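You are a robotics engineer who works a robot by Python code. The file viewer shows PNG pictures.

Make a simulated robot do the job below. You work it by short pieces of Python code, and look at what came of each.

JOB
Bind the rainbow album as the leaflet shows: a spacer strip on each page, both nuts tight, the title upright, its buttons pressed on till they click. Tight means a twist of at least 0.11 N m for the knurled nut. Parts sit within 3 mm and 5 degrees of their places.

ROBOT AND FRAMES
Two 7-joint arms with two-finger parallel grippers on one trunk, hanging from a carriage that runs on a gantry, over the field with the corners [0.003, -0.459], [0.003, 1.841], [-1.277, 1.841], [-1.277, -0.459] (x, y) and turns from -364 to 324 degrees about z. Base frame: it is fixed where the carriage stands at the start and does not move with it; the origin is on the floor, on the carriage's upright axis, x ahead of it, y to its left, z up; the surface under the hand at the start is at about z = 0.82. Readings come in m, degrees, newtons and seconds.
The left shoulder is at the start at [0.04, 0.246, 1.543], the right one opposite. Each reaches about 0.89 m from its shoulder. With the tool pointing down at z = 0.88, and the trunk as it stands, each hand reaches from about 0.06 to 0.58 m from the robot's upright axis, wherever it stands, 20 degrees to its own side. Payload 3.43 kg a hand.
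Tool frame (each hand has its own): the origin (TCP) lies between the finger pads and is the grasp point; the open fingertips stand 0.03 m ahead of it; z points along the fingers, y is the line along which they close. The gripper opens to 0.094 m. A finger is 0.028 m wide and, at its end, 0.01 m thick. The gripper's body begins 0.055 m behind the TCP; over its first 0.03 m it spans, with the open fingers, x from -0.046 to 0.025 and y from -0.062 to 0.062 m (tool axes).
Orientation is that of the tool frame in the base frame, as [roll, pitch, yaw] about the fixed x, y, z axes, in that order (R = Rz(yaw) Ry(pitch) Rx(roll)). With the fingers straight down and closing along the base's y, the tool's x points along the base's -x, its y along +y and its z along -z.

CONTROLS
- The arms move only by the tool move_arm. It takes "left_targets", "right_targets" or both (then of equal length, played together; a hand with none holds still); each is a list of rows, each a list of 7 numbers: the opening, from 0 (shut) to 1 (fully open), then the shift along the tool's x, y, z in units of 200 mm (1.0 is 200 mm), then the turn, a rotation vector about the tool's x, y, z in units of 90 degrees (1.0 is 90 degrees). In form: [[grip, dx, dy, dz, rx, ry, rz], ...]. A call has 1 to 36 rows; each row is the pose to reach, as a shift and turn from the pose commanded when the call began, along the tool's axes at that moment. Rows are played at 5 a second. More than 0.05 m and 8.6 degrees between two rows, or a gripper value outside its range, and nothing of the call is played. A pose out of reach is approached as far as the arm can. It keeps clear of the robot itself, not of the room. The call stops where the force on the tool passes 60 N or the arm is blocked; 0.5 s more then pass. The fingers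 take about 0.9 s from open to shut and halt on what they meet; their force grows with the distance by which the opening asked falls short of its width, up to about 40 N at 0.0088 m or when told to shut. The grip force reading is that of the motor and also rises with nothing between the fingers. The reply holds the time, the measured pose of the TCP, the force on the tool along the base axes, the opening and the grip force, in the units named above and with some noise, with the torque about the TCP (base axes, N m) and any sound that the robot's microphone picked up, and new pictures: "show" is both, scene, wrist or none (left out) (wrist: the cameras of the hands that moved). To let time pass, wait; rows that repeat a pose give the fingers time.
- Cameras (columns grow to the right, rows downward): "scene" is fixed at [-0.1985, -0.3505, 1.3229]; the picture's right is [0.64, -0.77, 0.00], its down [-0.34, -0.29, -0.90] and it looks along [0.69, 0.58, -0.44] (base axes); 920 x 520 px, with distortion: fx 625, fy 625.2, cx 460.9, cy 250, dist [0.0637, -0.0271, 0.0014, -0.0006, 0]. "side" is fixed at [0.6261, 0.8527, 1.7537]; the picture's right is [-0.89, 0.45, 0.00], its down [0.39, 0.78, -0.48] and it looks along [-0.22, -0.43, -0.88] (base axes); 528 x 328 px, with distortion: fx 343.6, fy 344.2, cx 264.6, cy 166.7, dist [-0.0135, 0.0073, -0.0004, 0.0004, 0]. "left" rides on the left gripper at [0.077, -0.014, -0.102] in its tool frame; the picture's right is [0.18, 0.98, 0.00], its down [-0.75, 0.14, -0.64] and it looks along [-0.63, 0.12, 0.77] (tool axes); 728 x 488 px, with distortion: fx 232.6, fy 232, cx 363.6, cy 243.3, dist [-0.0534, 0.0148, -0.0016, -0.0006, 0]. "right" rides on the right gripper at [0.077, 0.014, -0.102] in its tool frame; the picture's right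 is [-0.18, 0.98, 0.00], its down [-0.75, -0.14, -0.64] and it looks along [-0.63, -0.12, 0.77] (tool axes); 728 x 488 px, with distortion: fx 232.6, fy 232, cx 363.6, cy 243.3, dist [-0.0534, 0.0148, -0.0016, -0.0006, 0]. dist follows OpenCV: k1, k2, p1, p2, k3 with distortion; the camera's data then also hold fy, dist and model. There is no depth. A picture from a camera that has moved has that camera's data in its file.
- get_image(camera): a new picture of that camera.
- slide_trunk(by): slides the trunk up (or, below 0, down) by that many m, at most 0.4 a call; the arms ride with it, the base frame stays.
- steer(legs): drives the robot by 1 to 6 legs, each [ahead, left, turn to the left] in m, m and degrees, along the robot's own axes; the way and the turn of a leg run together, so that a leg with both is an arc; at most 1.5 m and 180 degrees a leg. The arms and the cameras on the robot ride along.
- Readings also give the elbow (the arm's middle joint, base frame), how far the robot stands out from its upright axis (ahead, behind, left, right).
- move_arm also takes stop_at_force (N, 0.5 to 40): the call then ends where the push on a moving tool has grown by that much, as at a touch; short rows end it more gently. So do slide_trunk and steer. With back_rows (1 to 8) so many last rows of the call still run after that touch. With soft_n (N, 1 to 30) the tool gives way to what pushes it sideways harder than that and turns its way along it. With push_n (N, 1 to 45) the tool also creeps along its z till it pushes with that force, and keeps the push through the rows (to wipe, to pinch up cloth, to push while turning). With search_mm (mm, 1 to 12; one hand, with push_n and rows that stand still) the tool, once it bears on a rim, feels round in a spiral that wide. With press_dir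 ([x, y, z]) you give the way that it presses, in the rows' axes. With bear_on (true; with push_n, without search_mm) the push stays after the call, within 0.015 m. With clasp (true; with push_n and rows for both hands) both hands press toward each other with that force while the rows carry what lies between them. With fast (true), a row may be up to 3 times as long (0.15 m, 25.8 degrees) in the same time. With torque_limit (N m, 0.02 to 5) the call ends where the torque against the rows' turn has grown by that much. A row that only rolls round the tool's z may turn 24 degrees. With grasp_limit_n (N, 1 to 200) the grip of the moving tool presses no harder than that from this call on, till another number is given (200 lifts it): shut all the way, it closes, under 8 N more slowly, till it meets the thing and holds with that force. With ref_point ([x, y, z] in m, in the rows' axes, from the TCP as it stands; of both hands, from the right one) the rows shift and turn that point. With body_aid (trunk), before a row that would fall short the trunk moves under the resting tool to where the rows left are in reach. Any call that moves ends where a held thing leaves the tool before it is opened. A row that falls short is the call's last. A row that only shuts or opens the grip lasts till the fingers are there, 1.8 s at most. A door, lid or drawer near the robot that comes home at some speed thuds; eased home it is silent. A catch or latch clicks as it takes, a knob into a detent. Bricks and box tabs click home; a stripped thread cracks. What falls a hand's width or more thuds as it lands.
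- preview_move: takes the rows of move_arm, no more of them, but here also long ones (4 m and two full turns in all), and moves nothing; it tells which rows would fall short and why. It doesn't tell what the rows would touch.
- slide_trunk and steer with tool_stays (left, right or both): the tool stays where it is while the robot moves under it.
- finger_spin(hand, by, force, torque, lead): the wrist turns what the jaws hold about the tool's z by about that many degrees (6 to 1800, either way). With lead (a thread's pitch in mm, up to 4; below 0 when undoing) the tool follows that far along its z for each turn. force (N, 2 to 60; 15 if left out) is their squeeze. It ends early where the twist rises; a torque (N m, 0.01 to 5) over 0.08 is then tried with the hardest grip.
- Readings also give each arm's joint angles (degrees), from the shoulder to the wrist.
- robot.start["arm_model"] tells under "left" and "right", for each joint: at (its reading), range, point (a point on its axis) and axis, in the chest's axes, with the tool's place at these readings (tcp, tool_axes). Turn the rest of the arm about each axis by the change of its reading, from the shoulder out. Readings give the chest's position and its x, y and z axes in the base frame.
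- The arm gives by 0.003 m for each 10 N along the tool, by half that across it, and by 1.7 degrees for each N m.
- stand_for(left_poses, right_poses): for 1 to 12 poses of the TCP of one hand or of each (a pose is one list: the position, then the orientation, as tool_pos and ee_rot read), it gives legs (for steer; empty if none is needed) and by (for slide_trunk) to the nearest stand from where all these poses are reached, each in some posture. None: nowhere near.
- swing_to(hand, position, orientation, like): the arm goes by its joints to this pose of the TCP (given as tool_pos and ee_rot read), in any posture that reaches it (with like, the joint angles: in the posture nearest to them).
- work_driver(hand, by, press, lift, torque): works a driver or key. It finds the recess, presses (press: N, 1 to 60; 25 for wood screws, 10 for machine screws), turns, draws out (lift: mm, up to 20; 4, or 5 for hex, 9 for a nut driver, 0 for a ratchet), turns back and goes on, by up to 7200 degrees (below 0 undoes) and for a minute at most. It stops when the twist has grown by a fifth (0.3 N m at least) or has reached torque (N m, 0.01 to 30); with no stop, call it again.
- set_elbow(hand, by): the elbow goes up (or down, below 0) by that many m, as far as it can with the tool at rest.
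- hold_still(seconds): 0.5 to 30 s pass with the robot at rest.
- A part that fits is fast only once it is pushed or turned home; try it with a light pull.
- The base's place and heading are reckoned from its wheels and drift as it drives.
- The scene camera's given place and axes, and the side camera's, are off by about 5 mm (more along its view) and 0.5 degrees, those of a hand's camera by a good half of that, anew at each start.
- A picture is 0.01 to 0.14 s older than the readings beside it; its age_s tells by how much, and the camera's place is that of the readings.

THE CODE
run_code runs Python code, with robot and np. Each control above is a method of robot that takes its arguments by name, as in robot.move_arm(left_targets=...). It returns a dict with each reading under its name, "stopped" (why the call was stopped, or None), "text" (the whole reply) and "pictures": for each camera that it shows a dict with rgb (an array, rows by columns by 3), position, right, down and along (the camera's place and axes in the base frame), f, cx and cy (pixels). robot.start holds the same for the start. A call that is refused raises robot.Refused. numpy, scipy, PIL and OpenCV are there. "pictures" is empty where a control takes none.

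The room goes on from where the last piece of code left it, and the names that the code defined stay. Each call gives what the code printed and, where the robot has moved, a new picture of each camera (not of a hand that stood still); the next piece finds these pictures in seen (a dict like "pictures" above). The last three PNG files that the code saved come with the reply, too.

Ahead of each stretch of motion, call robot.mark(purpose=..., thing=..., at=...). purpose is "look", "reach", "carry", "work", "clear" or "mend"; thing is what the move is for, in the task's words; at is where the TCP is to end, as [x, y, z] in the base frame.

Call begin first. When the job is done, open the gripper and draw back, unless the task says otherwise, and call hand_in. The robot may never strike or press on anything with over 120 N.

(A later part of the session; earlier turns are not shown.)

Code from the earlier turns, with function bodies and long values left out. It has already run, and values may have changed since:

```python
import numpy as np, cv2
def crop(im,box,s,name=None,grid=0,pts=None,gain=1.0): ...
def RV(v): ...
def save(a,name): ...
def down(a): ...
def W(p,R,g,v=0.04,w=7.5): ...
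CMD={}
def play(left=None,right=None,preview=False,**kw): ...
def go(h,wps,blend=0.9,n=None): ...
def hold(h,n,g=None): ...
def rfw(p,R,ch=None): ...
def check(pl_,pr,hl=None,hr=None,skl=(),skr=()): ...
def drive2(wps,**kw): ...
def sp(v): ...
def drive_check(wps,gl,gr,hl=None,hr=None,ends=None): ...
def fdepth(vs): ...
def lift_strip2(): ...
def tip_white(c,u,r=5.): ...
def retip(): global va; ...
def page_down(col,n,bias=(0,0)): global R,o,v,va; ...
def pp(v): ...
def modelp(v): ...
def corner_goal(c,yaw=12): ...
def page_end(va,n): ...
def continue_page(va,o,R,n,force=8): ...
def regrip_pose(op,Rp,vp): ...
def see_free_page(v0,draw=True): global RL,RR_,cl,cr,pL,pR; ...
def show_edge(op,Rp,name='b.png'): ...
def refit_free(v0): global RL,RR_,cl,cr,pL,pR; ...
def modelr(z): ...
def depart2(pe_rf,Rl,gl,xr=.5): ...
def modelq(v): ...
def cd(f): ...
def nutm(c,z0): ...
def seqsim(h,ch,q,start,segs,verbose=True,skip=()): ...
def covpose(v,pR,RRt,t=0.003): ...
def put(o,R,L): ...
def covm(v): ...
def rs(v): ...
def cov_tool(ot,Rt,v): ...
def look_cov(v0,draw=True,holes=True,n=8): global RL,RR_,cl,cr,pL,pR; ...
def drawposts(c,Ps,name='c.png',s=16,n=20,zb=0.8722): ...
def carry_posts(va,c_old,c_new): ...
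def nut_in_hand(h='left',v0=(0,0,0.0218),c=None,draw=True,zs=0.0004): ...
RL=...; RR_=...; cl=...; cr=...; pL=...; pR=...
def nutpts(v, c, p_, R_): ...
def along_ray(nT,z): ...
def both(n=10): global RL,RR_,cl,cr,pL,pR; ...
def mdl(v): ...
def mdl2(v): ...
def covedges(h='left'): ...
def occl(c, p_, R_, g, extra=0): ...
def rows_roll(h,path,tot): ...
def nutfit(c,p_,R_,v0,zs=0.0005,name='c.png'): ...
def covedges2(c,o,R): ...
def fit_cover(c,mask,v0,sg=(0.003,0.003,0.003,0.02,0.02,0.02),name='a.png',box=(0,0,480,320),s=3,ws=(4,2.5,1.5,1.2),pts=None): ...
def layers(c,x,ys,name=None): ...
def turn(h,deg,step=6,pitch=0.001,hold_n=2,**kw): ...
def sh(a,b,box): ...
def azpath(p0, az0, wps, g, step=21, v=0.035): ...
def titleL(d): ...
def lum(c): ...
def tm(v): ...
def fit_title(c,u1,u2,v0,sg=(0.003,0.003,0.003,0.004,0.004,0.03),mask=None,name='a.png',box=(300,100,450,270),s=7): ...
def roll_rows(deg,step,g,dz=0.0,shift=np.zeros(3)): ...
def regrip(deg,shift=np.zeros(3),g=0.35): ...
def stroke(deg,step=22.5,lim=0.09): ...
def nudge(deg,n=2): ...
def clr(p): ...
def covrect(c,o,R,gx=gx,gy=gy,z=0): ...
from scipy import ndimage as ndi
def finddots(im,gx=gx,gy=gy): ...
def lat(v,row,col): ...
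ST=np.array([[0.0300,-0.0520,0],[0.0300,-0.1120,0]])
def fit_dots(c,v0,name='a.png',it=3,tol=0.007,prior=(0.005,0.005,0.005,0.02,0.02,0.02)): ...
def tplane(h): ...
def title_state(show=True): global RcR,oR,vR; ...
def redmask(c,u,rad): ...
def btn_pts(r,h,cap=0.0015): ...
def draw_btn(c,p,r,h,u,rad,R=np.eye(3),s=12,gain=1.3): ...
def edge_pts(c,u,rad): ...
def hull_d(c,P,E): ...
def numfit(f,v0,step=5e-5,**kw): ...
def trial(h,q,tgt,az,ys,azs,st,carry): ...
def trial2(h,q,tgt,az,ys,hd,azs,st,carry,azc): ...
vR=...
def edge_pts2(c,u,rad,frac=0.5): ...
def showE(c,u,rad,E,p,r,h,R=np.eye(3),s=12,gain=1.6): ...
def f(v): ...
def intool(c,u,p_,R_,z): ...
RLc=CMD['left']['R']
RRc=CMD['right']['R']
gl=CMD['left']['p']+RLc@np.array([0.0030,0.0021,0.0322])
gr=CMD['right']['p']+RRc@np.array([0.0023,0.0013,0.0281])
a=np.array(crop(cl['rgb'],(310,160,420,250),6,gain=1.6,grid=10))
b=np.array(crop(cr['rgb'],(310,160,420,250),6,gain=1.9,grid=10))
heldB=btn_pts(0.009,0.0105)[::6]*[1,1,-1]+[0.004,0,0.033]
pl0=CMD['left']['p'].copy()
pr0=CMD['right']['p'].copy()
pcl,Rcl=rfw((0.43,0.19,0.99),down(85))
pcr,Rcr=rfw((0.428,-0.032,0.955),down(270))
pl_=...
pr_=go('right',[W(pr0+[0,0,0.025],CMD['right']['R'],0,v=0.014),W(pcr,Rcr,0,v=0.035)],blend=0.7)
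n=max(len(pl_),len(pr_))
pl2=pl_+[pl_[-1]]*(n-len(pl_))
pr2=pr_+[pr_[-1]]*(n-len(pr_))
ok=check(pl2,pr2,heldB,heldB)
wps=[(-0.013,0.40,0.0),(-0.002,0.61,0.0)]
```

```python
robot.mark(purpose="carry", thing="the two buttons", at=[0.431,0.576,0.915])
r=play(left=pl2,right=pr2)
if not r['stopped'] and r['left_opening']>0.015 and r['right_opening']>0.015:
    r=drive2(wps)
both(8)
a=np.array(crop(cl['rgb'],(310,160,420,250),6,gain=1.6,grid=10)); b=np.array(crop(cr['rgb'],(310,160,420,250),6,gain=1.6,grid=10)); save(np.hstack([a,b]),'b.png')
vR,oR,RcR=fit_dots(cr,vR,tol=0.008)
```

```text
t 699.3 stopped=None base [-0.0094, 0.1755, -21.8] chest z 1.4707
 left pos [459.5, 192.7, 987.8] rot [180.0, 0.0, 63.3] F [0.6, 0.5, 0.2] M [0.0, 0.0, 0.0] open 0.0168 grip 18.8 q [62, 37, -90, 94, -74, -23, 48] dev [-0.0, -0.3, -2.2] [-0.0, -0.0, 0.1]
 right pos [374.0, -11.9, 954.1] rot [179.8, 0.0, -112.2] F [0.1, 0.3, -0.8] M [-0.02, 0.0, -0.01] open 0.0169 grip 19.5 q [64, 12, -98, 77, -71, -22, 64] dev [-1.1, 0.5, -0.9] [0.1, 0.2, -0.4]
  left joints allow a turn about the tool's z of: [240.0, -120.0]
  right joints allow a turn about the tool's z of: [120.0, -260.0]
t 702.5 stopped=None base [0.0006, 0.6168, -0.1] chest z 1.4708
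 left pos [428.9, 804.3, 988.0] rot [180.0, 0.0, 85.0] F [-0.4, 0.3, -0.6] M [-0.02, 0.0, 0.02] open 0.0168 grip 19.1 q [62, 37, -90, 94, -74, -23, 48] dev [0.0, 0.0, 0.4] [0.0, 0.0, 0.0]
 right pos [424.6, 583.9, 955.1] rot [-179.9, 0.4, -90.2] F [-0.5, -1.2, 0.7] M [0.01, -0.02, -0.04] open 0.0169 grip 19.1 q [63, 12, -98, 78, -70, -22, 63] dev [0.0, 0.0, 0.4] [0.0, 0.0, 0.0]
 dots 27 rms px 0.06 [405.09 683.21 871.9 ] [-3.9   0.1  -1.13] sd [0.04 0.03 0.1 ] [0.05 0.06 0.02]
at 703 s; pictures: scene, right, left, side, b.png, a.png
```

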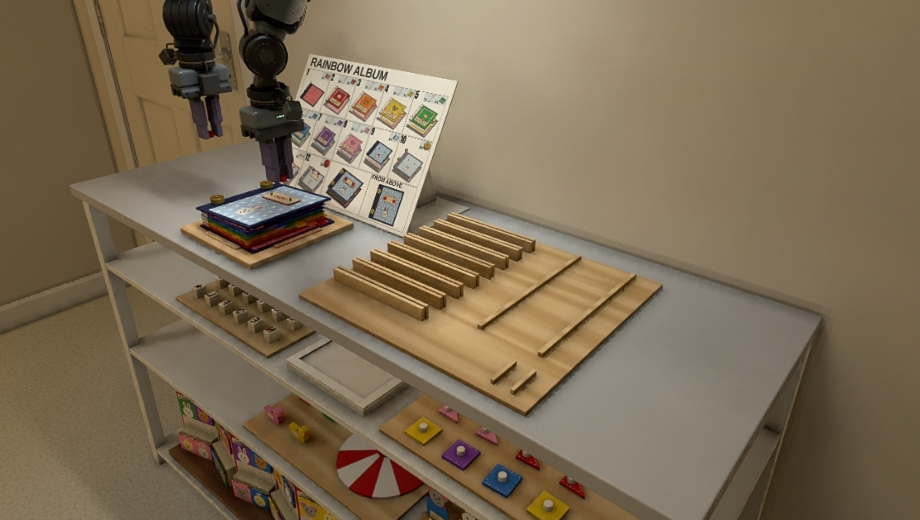

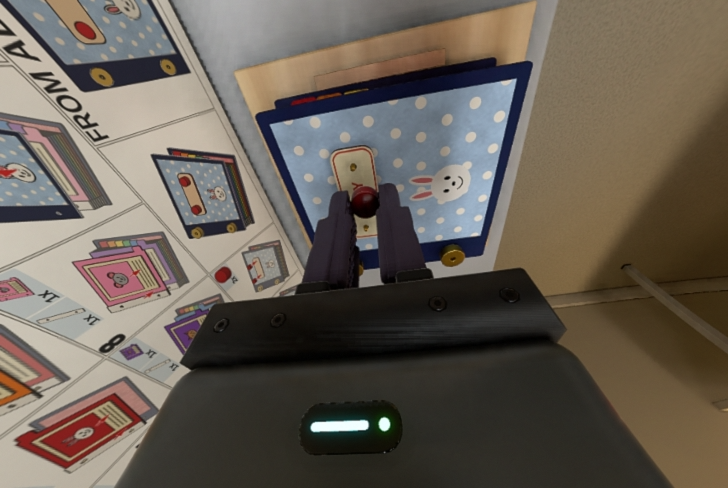

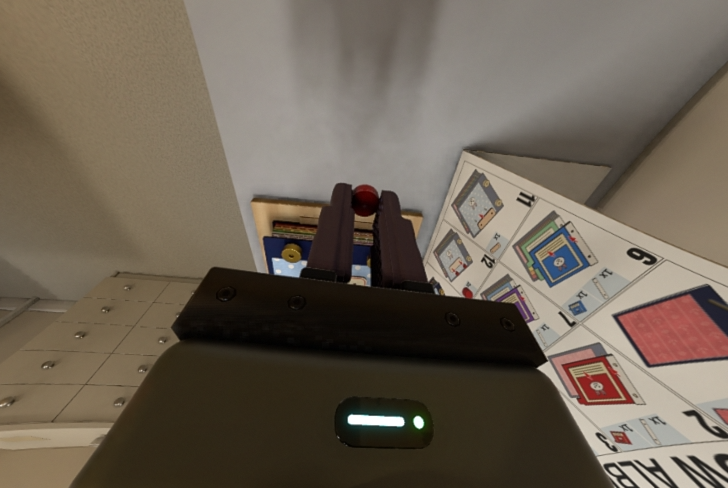

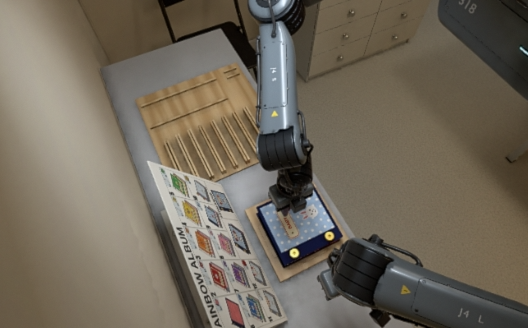

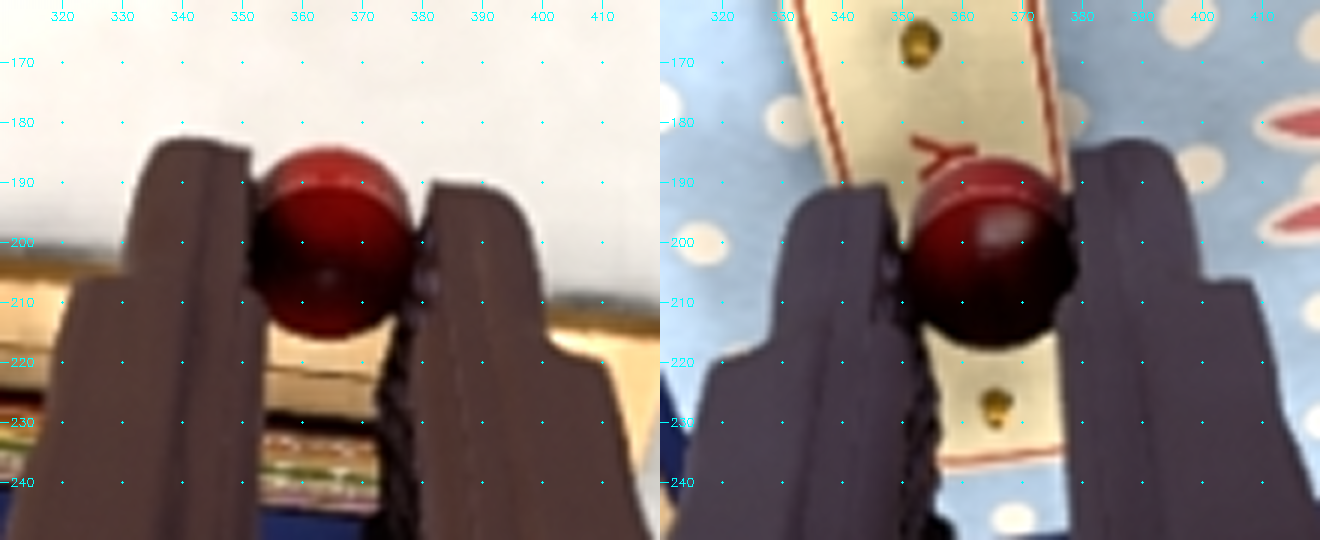

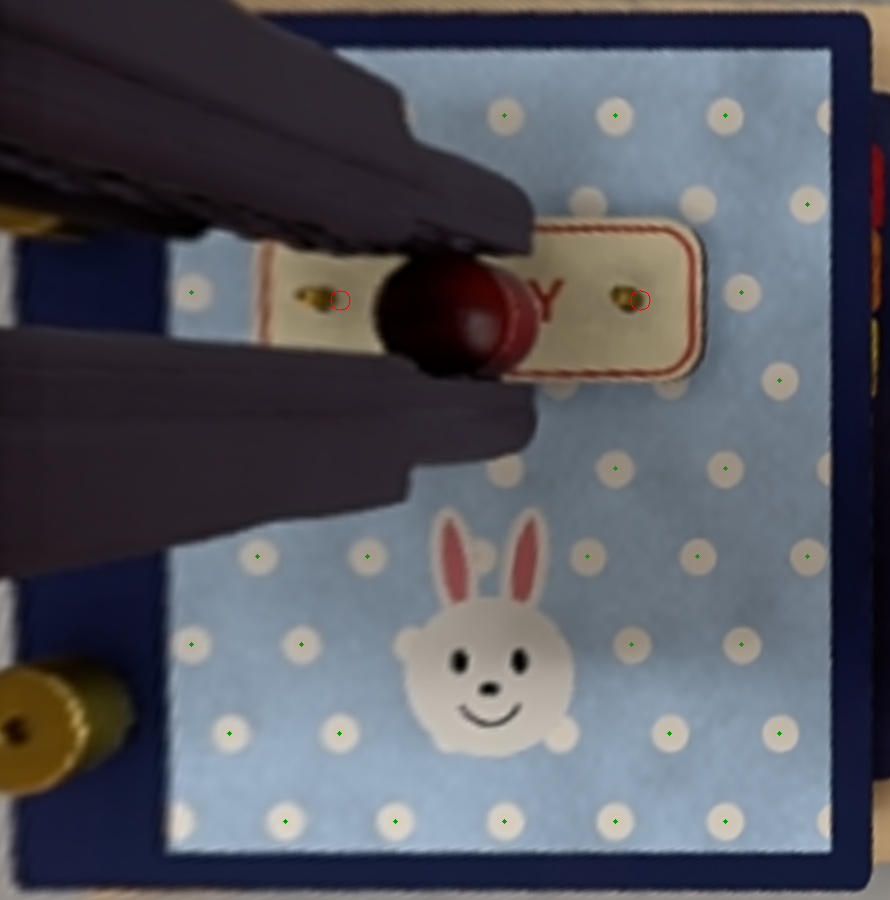

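```python
FL=np.diag([1,-1,-1.0])
def btn_edges(c,u,arcs,rad=24):
    x0,y0=int(u[0])-rad,int(u[1])-rad
    im=cv2.resize(np.asarray(c['rgb'],np.float32)[y0:y0+2*rad,x0:x0+2*rad],None,fx=6,fy=6,interpolation=cv2.INTER_CUBIC)[...,1]
    cen=(np.array(u)-[x0,y0]+0.5)*6-0.5; out=[]; s=np.arange(60,125)
    for a in arcs:
        d=np.array([np.sin(np.radians(a)),-np.cos(np.radians(a))])
        g=ndi.map_coordinates(im,[cen[1]+d[1]*s,cen[0]+d[0]*s],order=1,mode='nearest')
        gr_=ndi.gaussian_filter1d(g,2.5,order=1); j=gr_.argmax()
        if gr_[j]>2.0 and 0<j<len(s)-1:
            t=s[j]+0.5*(gr_[j-1]-gr_[j+1])/(gr_[j-1]-2*gr_[j]+gr_[j+1]); out.append(cen+d*t)
    return (np.array(out)+0.5)/6-0.5+[x0,y0]
def btnfit(c,p_,R_,u,arcs,z=None,r=0.0089,h=0.0105,show=True):
    E=btn_edges(c,u,arcs)
    def P(w): return (btn_pts(r,h)@FL.T+[w[0],w[1],w[2] if z is None else z])@R_.T+p_
    s=numfit(lambda w:np.r_[hull_d(c,P(w),E),(w[2]-0.033)/0.05],[0.004,0,0.033])
    w=s.x.copy()
    if z is not None: w[2]=z
    print(' button bottom in tool',np.round(w*1000,2),'res',round(np.median(np.abs(s.fun)),2),len(E))
    return w,showE(c,u,24,E,p_+R_@w,r,h,R=R_@FL,gain=1.4)
arcR=list(range(-55,50,5))+list(range(150,215,5)); arcL=list(range(-40,60,5))+list(range(150,220,5))
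btnfit(cr,pR,RR_,(365,201.5),arcR); btnfit(cl,pL,RL,(365,200),arcL)
wR,a=btnfit(cr,pR,RR_,(365,201.5),arcR,z=0.033); wL,b=btnfit(cl,pL,RL,(365,200),arcL,z=0.033)
save(np.hstack([b,a]),'a.png')
```

```text
button bottom in tool [ 4.47 -0.49 31.24] res 0.17 34
 button bottom in tool [ 3.71 -0.53 30.61] res 0.06 34
 button bottom in tool [ 3.47 -0.59 33.  ] res 0.19 34
 button bottom in tool [ 2.47 -0.21 33.  ] res 0.24 34
at 703 s; pictures: a.png
```

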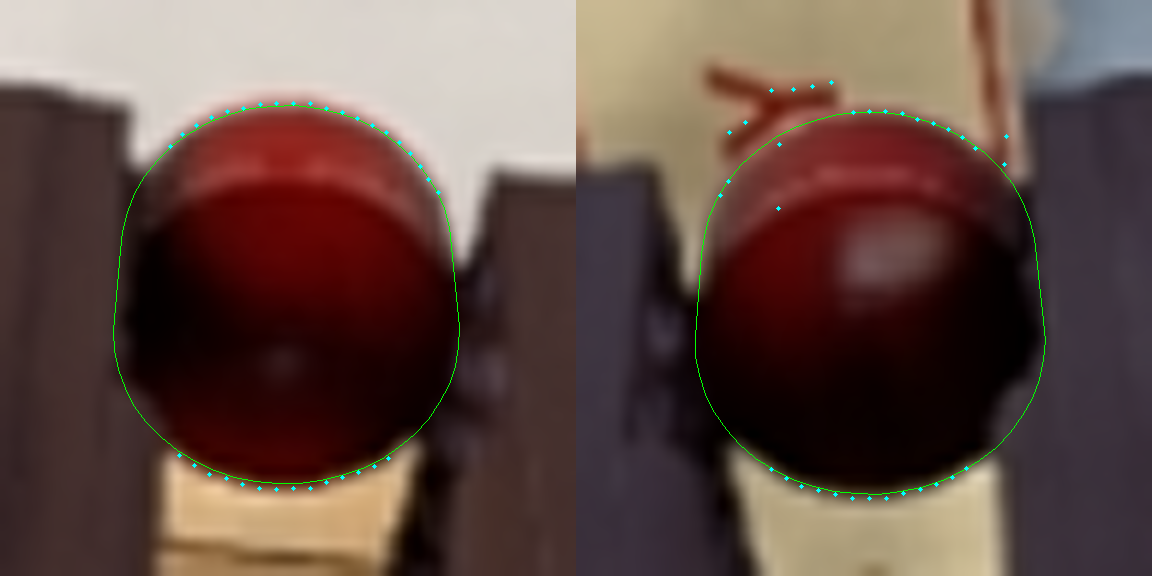

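```python
wR=np.array([0.0034,-0.0005,0.0332]); wL=np.array([0.0027,-0.0003,0.0326])
def bstate(h,k,show=True):
    global vR,oR,RcR,vL,oL,RcL
    both(6)
    if h=='right':
        vR,oR,RcR=fit_dots(cr,vR,name=None); b=(pR+RR_@wR-oR)@RcR; c=cr; tilt=RcR.T@(-RR_[:,2])
    else:
        vL,oL,RcL=fit_dots(cl,vL,name=None); b=(pL+RL@wL-oL)@RcL; c=cl; tilt=RcL.T@(-RL[:,2])
    print(' button bottom in cover',np.round(b*1000,2),'err',np.round((ST[k]-b)[:2]*1000,2),'axis lean',np.round(np.degrees(tilt[:2]),2))
    if show: crop(c['rgb'],(320,150,410,240),9,name='a.png',gain=1.5,grid=0)
    return b
Rb=RV([-2.0,0,-1.1])@down(270)
tgt=oR+RcR@(ST[1]+[0,0,0.0135])-Rb@wR
ph=CMD['right']['p']+(tgt-pR)
pr_=go('right',[W(ph,Rb,0,v=0.009)])
print(len(pr_),ph)
robot.mark(purpose="carry", thing="first button", at=[float(x) for x in ph+[0,0,-0.011]])
r=play(right=pr_+[pr_[-1]]*2)
b=bstate('right',1)
```

```text
6 [0.4326 0.5777 0.9265]
t 704.8 stopped=None base [0.0007, 0.6173, -0.1] chest z 1.4708
 right pos [432.2, 577.9, 927.3] rot [-179.9, -1.8, -91.2] F [0.1, 0.1, 0.1] M [-0.02, -0.04, -0.01] open 0.0169 grip 19.2 q [62, 10, -100, 70, -68, -22, 60] dev [-0.4, 0.2, 0.8] [0.2, -0.1, -0.1]
  left_mean force: [-0.07, -0.03, -0.07]
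  right_mean force: [0.03, 0.03, 0.05]
  right joints allow a turn about the tool's z of: [280.0, -260.0]
 dots 26 rms px 0.078 [405.13 683.68 872.14] [-3.93 -0.08 -1.14] sd [0.04 0.03 0.1 ] [0.05 0.06 0.02]
 button bottom in cover [  30.34 -111.8    13.63] err [-0.34 -0.2 ] axis lean [-0.12 -2.08]
at 705 s; pictures: scene, right, side, a.png
```

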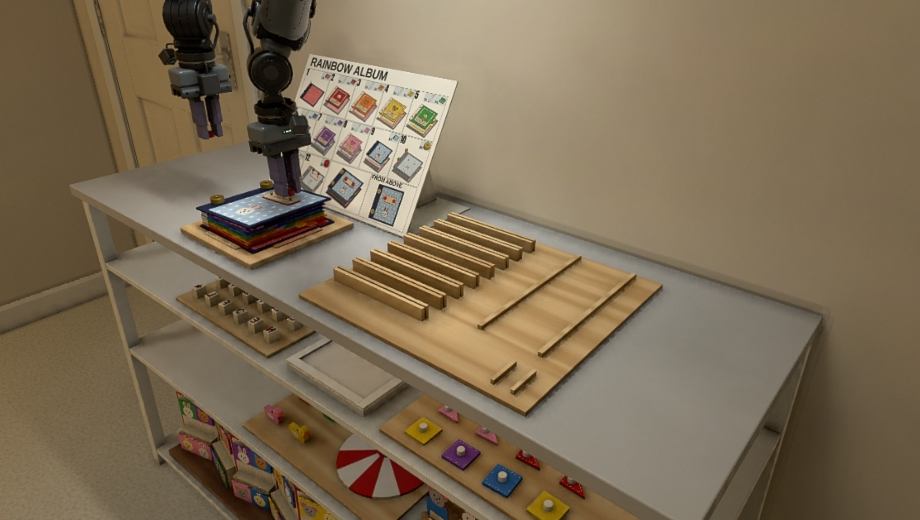

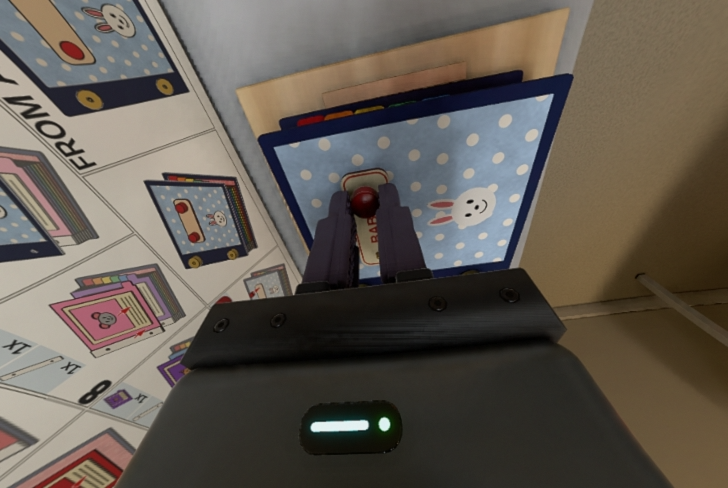

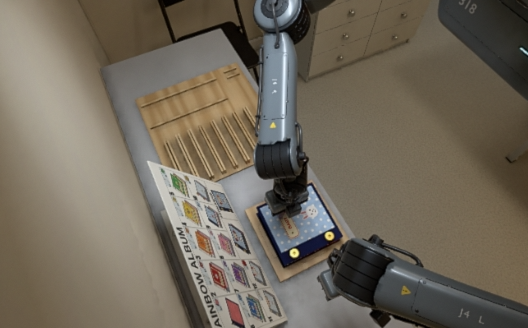

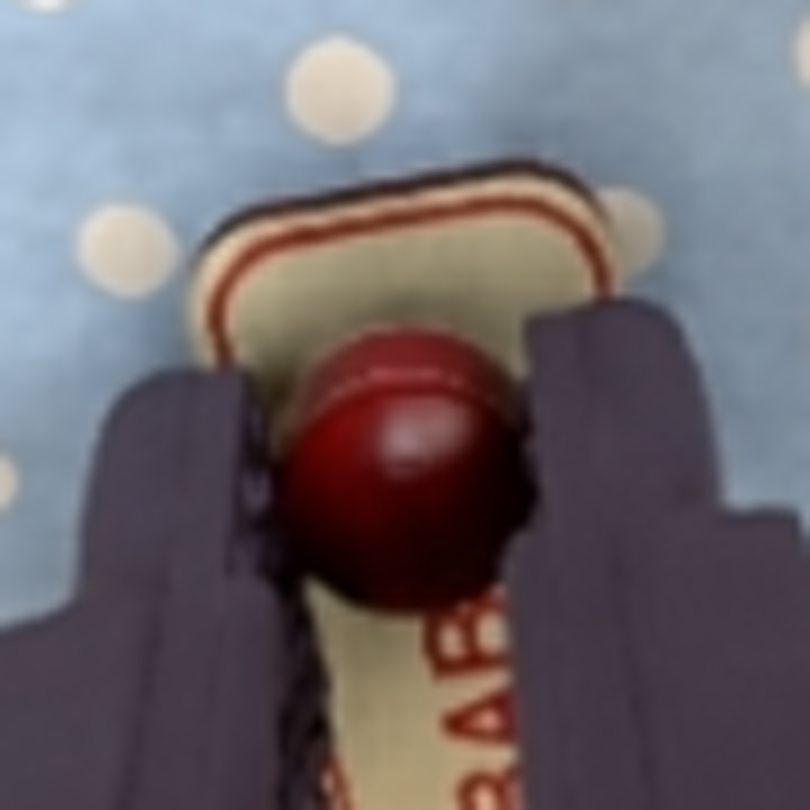

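```python
p0=CMD['right']['p'].copy(); Rr=CMD['right']['R']
rows=[(p0+RcR@np.array([-0.00035,-0.0003,-z]),Rr,0) for z in (0.0015,0.003,0.0045,0.006,0.0075,0.009)]
r=play(right=rows+[rows[-1]],stop_at_force=3.5)
print(r['text'][-300:])
b=bstate('right',1)
```

```text
t 706.4 stopped=None base [-0.0019, 0.6171, 0.1] chest z 1.4713
 right pos [432.0, 577.8, 917.8] rot [-179.8, -1.7, -91.1] F [1.0, 1.4, 0.2] M [0.03, -0.07, 0.03] open 0.0169 grip 19.1 q [61, 10, -100, 69, -67, -22, 59] dev [-0.3, 1.0, 0.2] [0.3, -0.2, 0.0]
  right joints allow a turn about the tool's z of: [280.0, -260.0]
urn about the tool's z of: [280.0, -260.0]
trunk travel left (down, up): [-0.624, 0.157]
robot x, y, heading: [-0.0019, 0.6171, 0.1]
stands out: [0.524, 0.094, 0.497, 0.347]
chest position: [-0.0023, 0.6155, 1.4713]
chest axes: [[1.0, -0.0003, 0.0002], [0.0003, 1.0, 0.0002], [-0.0002, -0.0002, 1.0]]
 dots 24 rms px 0.093 [404.15 684.26 870.63] [-3.88  0.1  -1.23] sd [0.04 0.03 0.1 ] [0.04 0.05 0.02]
 button bottom in cover [  29.47 -111.64    4.29] err [ 0.53 -0.36] axis lean [-0.23 -2.19]
at 706 s; pictures: scene, right, side, a.png
```

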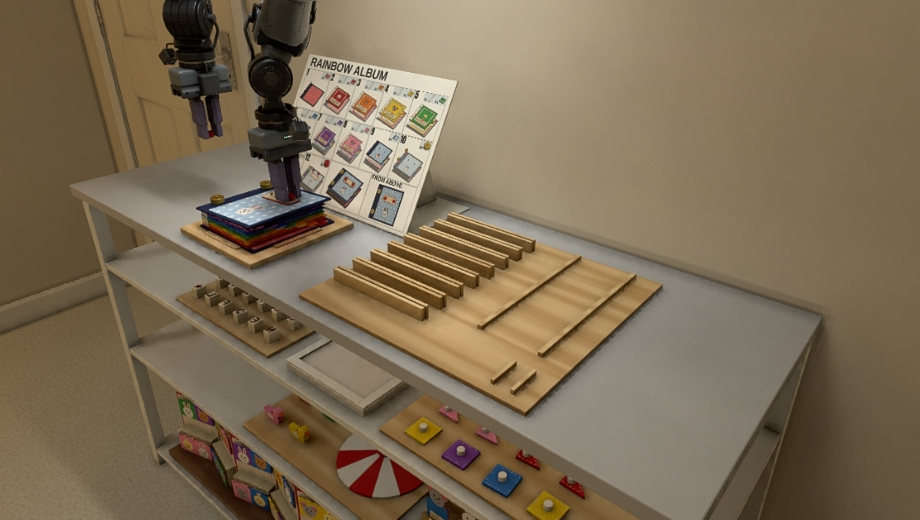

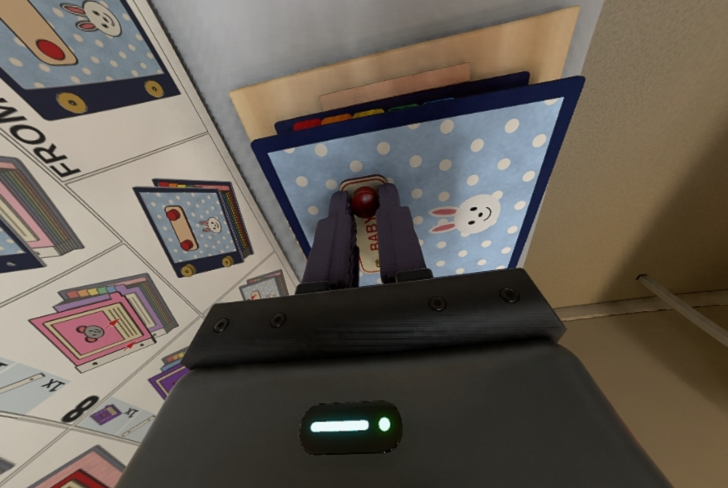

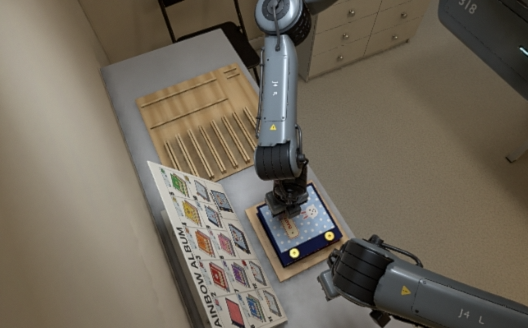

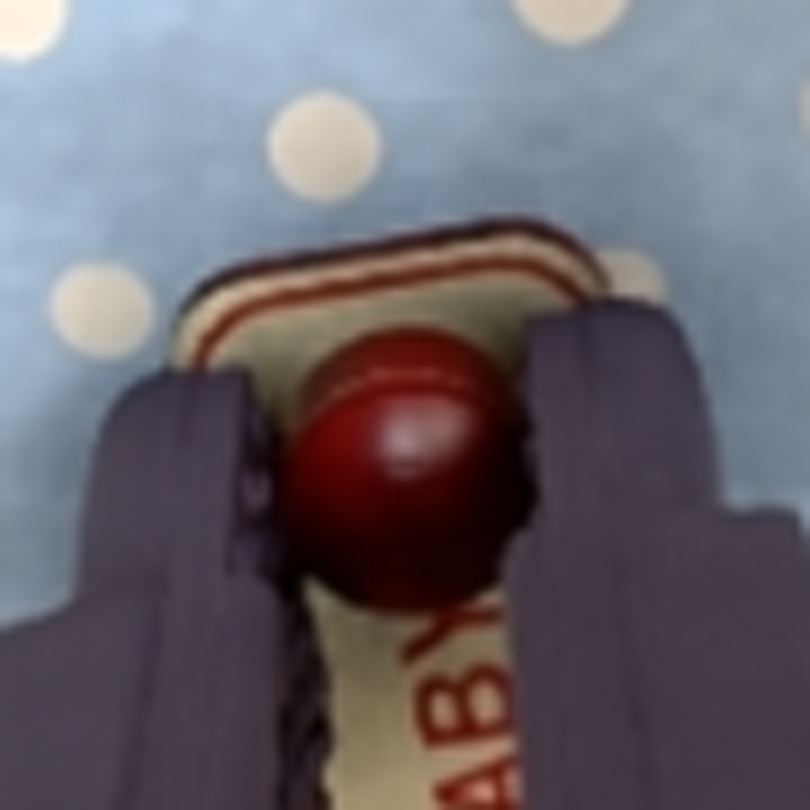

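```python
p0=CMD['right']['p'].copy(); Rr=CMD['right']['R']; nrm=RcR.copy()
robot.mark(purpose="work", thing="first button", at=[float(x) for x in p0+[0,-0.001,-0.010]])
rows=[(p0+nrm@np.array([0.0004,-0.0004-0.02*z,-z]),Rr,0) for z in np.arange(0.001,0.0151,0.0014)]
r=play(right=rows+[rows[-1]],stop_at_force=10,grasp_limit_n=32)
print(r['text']); print([k for k in r.keys() if 'left' not in k and 'right' not in k])
b=bstate('right',1)
```

```text
t 708.1 stopped=stopped in row 6 (right hand): the force on the tool changed by as much as was asked; the commanded pose now lies on the row's line, as far along as the tool got base [-0.0019, 0.617, 0.1] chest z 1.4712
 right pos [432.7, 578.1, 916.0] rot [179.9, -1.9, -91.2] F [0.9, 3.2, 0.4] M [0.05, 0.0, 0.02] open 0.0170 grip 33.8 q [61, 9, -100, 68, -67, -22, 59] dev [0.1, 3.0, 13.4] [0.1, 0.1, -0.1]
  right joints allow a turn about the tool's z of: [270.0, -260.0]
  heard: snap
  stopped in row 6 (right hand): the force on the tool changed by as much as was asked; the commanded pose now lies on the row's line, as far along as the tool got
time_s: 708.1
left_tool_pos: [0.4298, 0.8051, 0.9887]
left_ee_rot: [180.0, 0.0, 85.0]
left_ft_force: [-0.8, 0.2, 0.0]
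left_moment: [0.01, -0.04, -0.04]
left_opening: 0.0168
left_grasp_force: 19.4
left_joint angles: [62.2, 37.4, -90.3, 94.0, -73.6, -22.9, 48.3]
left_elbow: [0.291, 1.0403, 1.3362]
right_tool_pos: [0.4327, 0.5781, 0.916]
right_ee_rot: [179.9, -1.9, -91.2]
right_ft_force: [0.9, 3.2, 0.4]
right_moment: [0.05, 0.0, 0.02]
right_opening: 0.017
right_grasp_force: 33.8
right_joint angles: [60.8, 9.1, -100.2, 68.3, -66.9, -22.1, 58.8]
right_elbow: [0.3313, 0.346, 1.3024]
right joints allow a turn about the tool's z of: [270.0, -260.0]
trunk travel left (down, up): [-0.624, 0.157]
robot x, y, heading: [-0.0019, 0.617, 0.1]
stands out: [0.526, 0.094, 0.497, 0.345]
chest position: [-0.0023, 0.6157, 1.4712]
chest axes: [[1.0, -0.0003, 0.0001], [0.0003, 1.0, 0.0005], [-0.0001, -0.0005, 1.0]]
heard: snap
stopped in row 6 (right hand): the force on the tool changed by as much as was asked; the commanded pose now lies on the row's line, as far along as the tool got
['stopped', 'text', 'time_s', 'robot x, y, heading', 'stands out', 'chest position', 'chest axes', 'heard', 'pictures']
 dots 23 rms px 0.073 [405.05 682.93 871.78] [-3.92  0.1  -1.21] sd [0.04 0.03 0.1 ] [0.04 0.06 0.02]
 button bottom in cover [  29.89 -111.34    2.41] err [ 0.11 -0.66] axis lean [ 0.09 -1.99]
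at 708 s; pictures: scene, side, a.png
```

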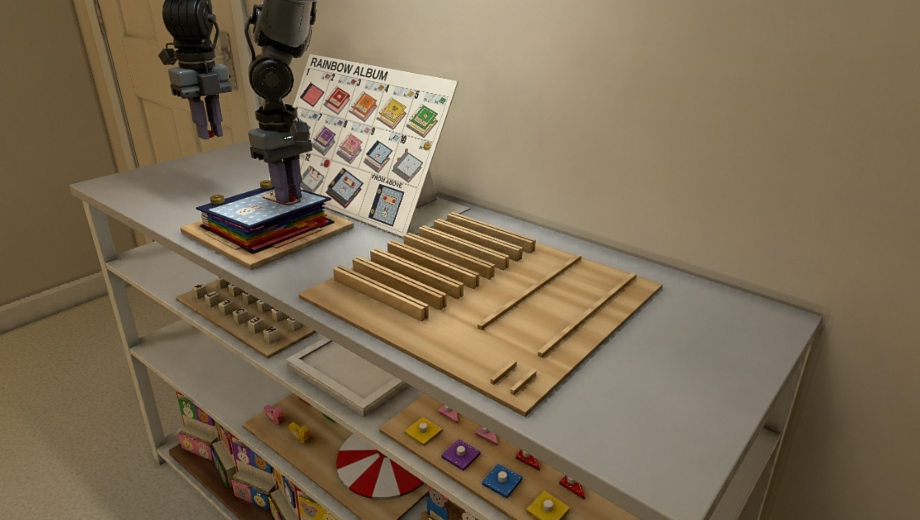

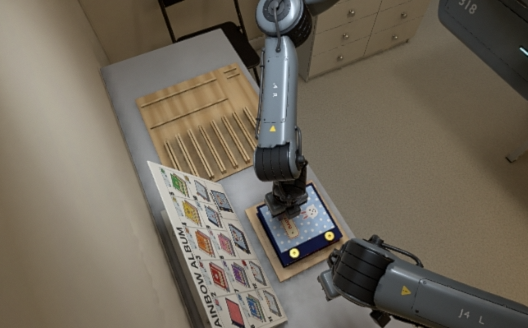

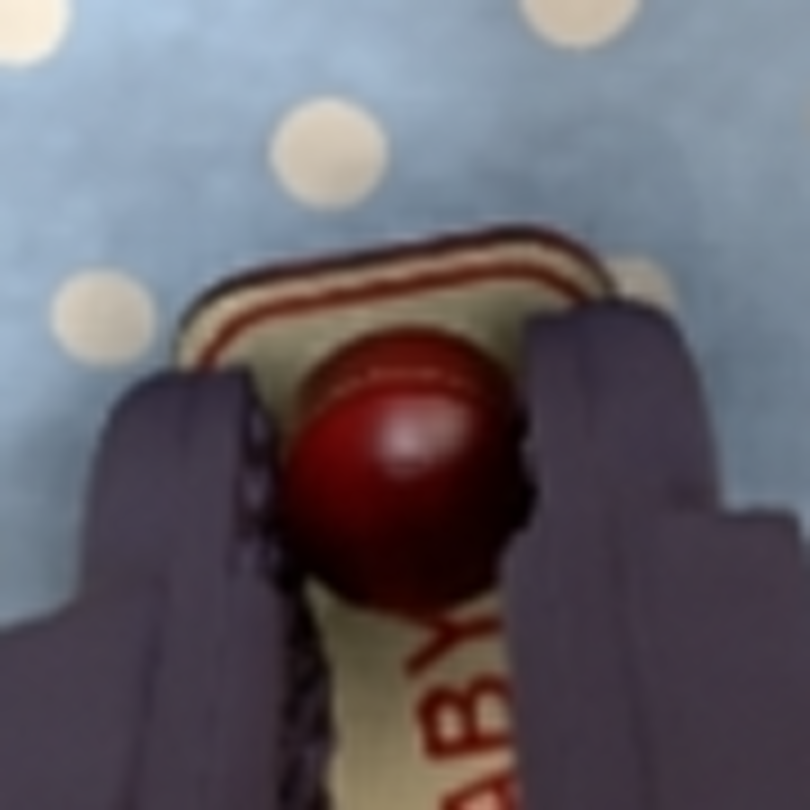

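```python
CMD['right']['p']=np.array([0.4325,0.5777,0.9160]); p0=CMD['right']['p'].copy(); Rr=CMD['right']['R']
rows=[(p0+nrm@np.array([0,-0.0004,z]),Rr,0) for z in (0.001,0.002,0.002)]
r=play(right=rows+[rows[-1]],stop_at_force=4)
print(r.get('heard'))
b=bstate('right',1,show=False)
```

```text
t 709.3 stopped=stopped in row 3 (right hand): the force on the tool changed by as much as was asked; the commanded pose now lies on the row's line, as far along as the tool got base [-0.0019, 0.617, 0.1] chest z 1.4714
 right pos [431.1, 576.4, 915.0] rot [179.9, -2.0, -91.1] F [-0.4, 2.0, 0.0] M [0.02, 0.01, 0.0] open 0.0170 grip 34.3 q [61, 9, -100, 68, -67, -22, 59] dev [-1.4, -1.0, -3.0] [0.0, 0.1, -0.0]
  right joints allow a turn about the tool's z of: [270.0, -260.0]
  stopped in row 3 (right hand): the force on the tool changed by as much as was asked; the commanded pose now lies on the row's line, as far along as the tool got
None
 dots 23 rms px 0.09 [403.32 682.28 870.91] [-3.92  0.13 -1.14] sd [0.04 0.03 0.1 ] [0.04 0.06 0.02]
 button bottom in cover [  29.89 -111.31    2.37] err [ 0.11 -0.69] axis lean [ 0.15 -1.9 ]
at 709 s; pictures: scene, side
```

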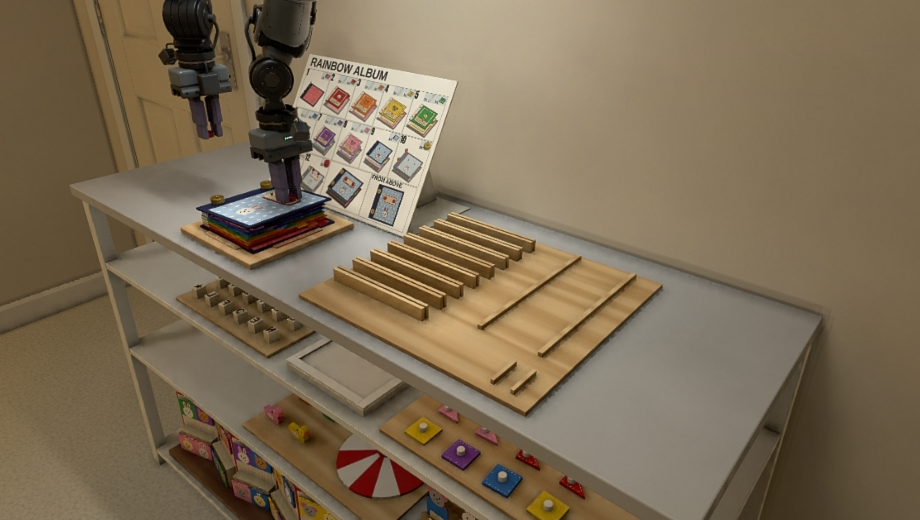

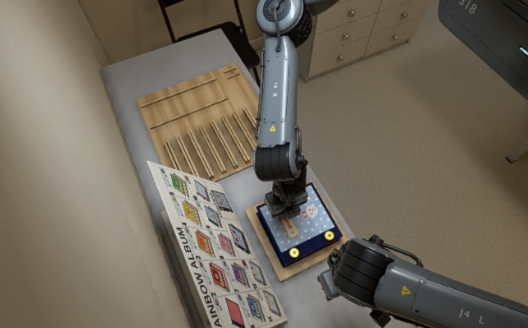

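```python
CMD['right']['p']=np.array([0.4322,0.5772,0.9158])
robot.mark(purpose="clear", thing="first button", at=[0.38,0.44,1.0])
r=play(right=hold('right',1,.38))
p0=CMD['right']['p'].copy(); Rr=CMD['right']['R']
pr_=go('right',[W(p0+nrm[:,2]*0.020,Rr,.38,v=0.014),W(np.array([0.385,0.43,1.0]),down(280),.38,v=0.038)],blend=0.7)
for p,R,g in pr_[:4]: print(np.round((p-p0)*1000,1))
RbL=RV([-2.8,0,-1.1])@down(90)
oLguess=np.array([0.4055,0.6845,0.8718]); RcL=RV([-3.9,0,-1.1])
tgtL=oLguess+RcL@(ST[0]+[0,0,0.016])-RbL@wL
pl_=go('left',[W(tgtL+[0,0.016,0.022],RbL,0,v=0.03),W(tgtL,RbL,0,v=0.01)])
pl2=hold('left',3)+pl_+[pl_[-1]]
n=max(len(pl2),len(pr_)); pr2=pr_+[pr_[-1]]*(n-len(pr_)); pl2=pl2+[pl2[-1]]*(n-len(pl2))
ok=check(pl2,pr2,heldB,None); print(ok,tgtL,n)
print(np.round(np.array([p for p,R,g in pl2])*1000,1))
```

```text
t 710.1 stopped=None base [-0.0019, 0.617, 0.1] chest z 1.4713
 right pos [431.3, 576.0, 915.0] rot [179.9, -2.0, -91.1] F [-0.4, 0.0, -0.7] M [0.01, 0.0, 0.01] open 0.0359 grip 0.1 q [61, 9, -100, 68, -67, -22, 59] dev [-0.9, -1.2, -0.8] [0.0, 0.1, -0.0]
  left_mean force: [-0.25, -0.11, -0.53]
  right_mean force: [-0.63, 0.81, -0.34]
  right joints allow a turn about the tool's z of: [270.0, -260.0]
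[-0.2 -0.3  7.7]
[-2.7 -7.5 19.5]
[ -9.8 -29.7  32.9]
[-19.3 -59.3  46.2]
left     15 err 0@0 lim 12@0 arm 158leaf@13 body 105leaf@13 fin 54album@13 held 51album@13 [63, 9, -103, 71, -62, -18, 58] [0.34 0.88 1.31]
right    15 err 0@0 lim 15@1 arm 160leaf@0 body 108leaf@0 fin 54album@0 [75, 38, -110, 106, -65, -19, 55] [0.31 0.18 1.39]
gap 107 every row is in reach
True [0.4348 0.632  0.924 ] 15
[[428.9 804.3 987.6]
 [428.9 804.3 987.6]
 [428.9 804.3 987.6]
 [429.5 789.  983.5]
 [430.3 767.9 977.9]
 [431.2 742.2 971.1]
 [432.3 715.1 963.9]
 [433.2 689.  956.7]
 [434.1 665.7 949.6]
 [434.6 649.3 942.2]
 [434.7 640.6 935. ]
 [434.8 635.6 928.9]
 [434.8 633.  925.3]
 [434.8 632.  924. ]
 [434.8 632.  924. ]]
at 710 s; pictures: scene, right, side
```

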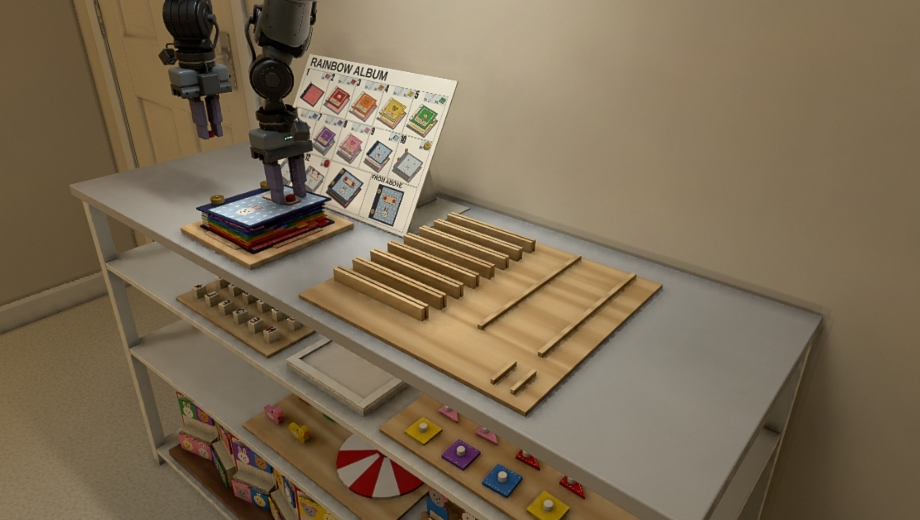

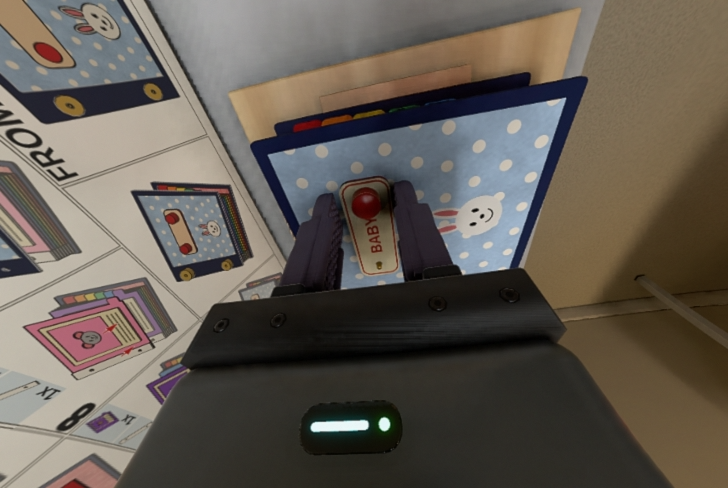

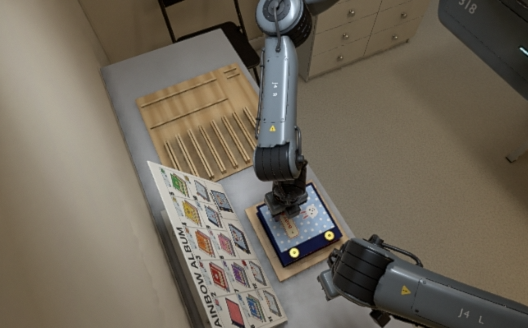

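```python
robot.mark(purpose="carry", thing="second button", at=[float(x) for x in tgtL+[0,-0.001,-0.014]])
r=play(left=pl2,right=pr2)
vL=np.r_[oLguess,np.radians([-3.9,0,-1.1])]
both(6); vL,oL,RcL=fit_dots(cl,vL,name='b.png')
b=bstate('left',0)
```

```text
t 713.5 stopped=None base [-0.0019, 0.617, 0.1] chest z 1.4703
 left pos [431.9, 634.9, 924.6] rot [179.8, 2.8, 88.7] F [-0.4, -0.1, 0.6] M [-0.04, 0.01, -0.01] open 0.0168 grip 19.6 q [57, 11, -92, 70, -68, -26, 52] dev [-2.9, 2.9, 0.6] [-0.0, -0.2, -0.2]
 right pos [386.2, 429.5, 998.8] rot [180.0, 0.1, -80.2] F [-0.2, -0.3, -0.6] M [0.0, 0.0, 0.02] open 0.0359 grip 0.1 q [67, 40, -99, 105, -71, -22, 52] dev [1.2, -0.5, -1.2] [0.1, 0.0, -0.2]
  left joints allow a turn about the tool's z of: [260.0, -260.0]
  right joints allow a turn about the tool's z of: [120.0, -240.0]
 dots 22 rms px 0.078 [404.04 680.78 872.96] [-4.02  0.08 -1.04] sd [0.05 0.05 0.13] [0.06 0.07 0.03]
 dots 22 rms px 0.083 [404.04 680.79 872.97] [-4.02  0.07 -1.04] sd [0.05 0.05 0.13] [0.06 0.07 0.03]
 button bottom in cover [ 30.25 -46.27  15.55] err [-0.25 -5.73] axis lean [-0.14 -1.37]
at 714 s; pictures: scene, right, left, side, b.png, a.png
```

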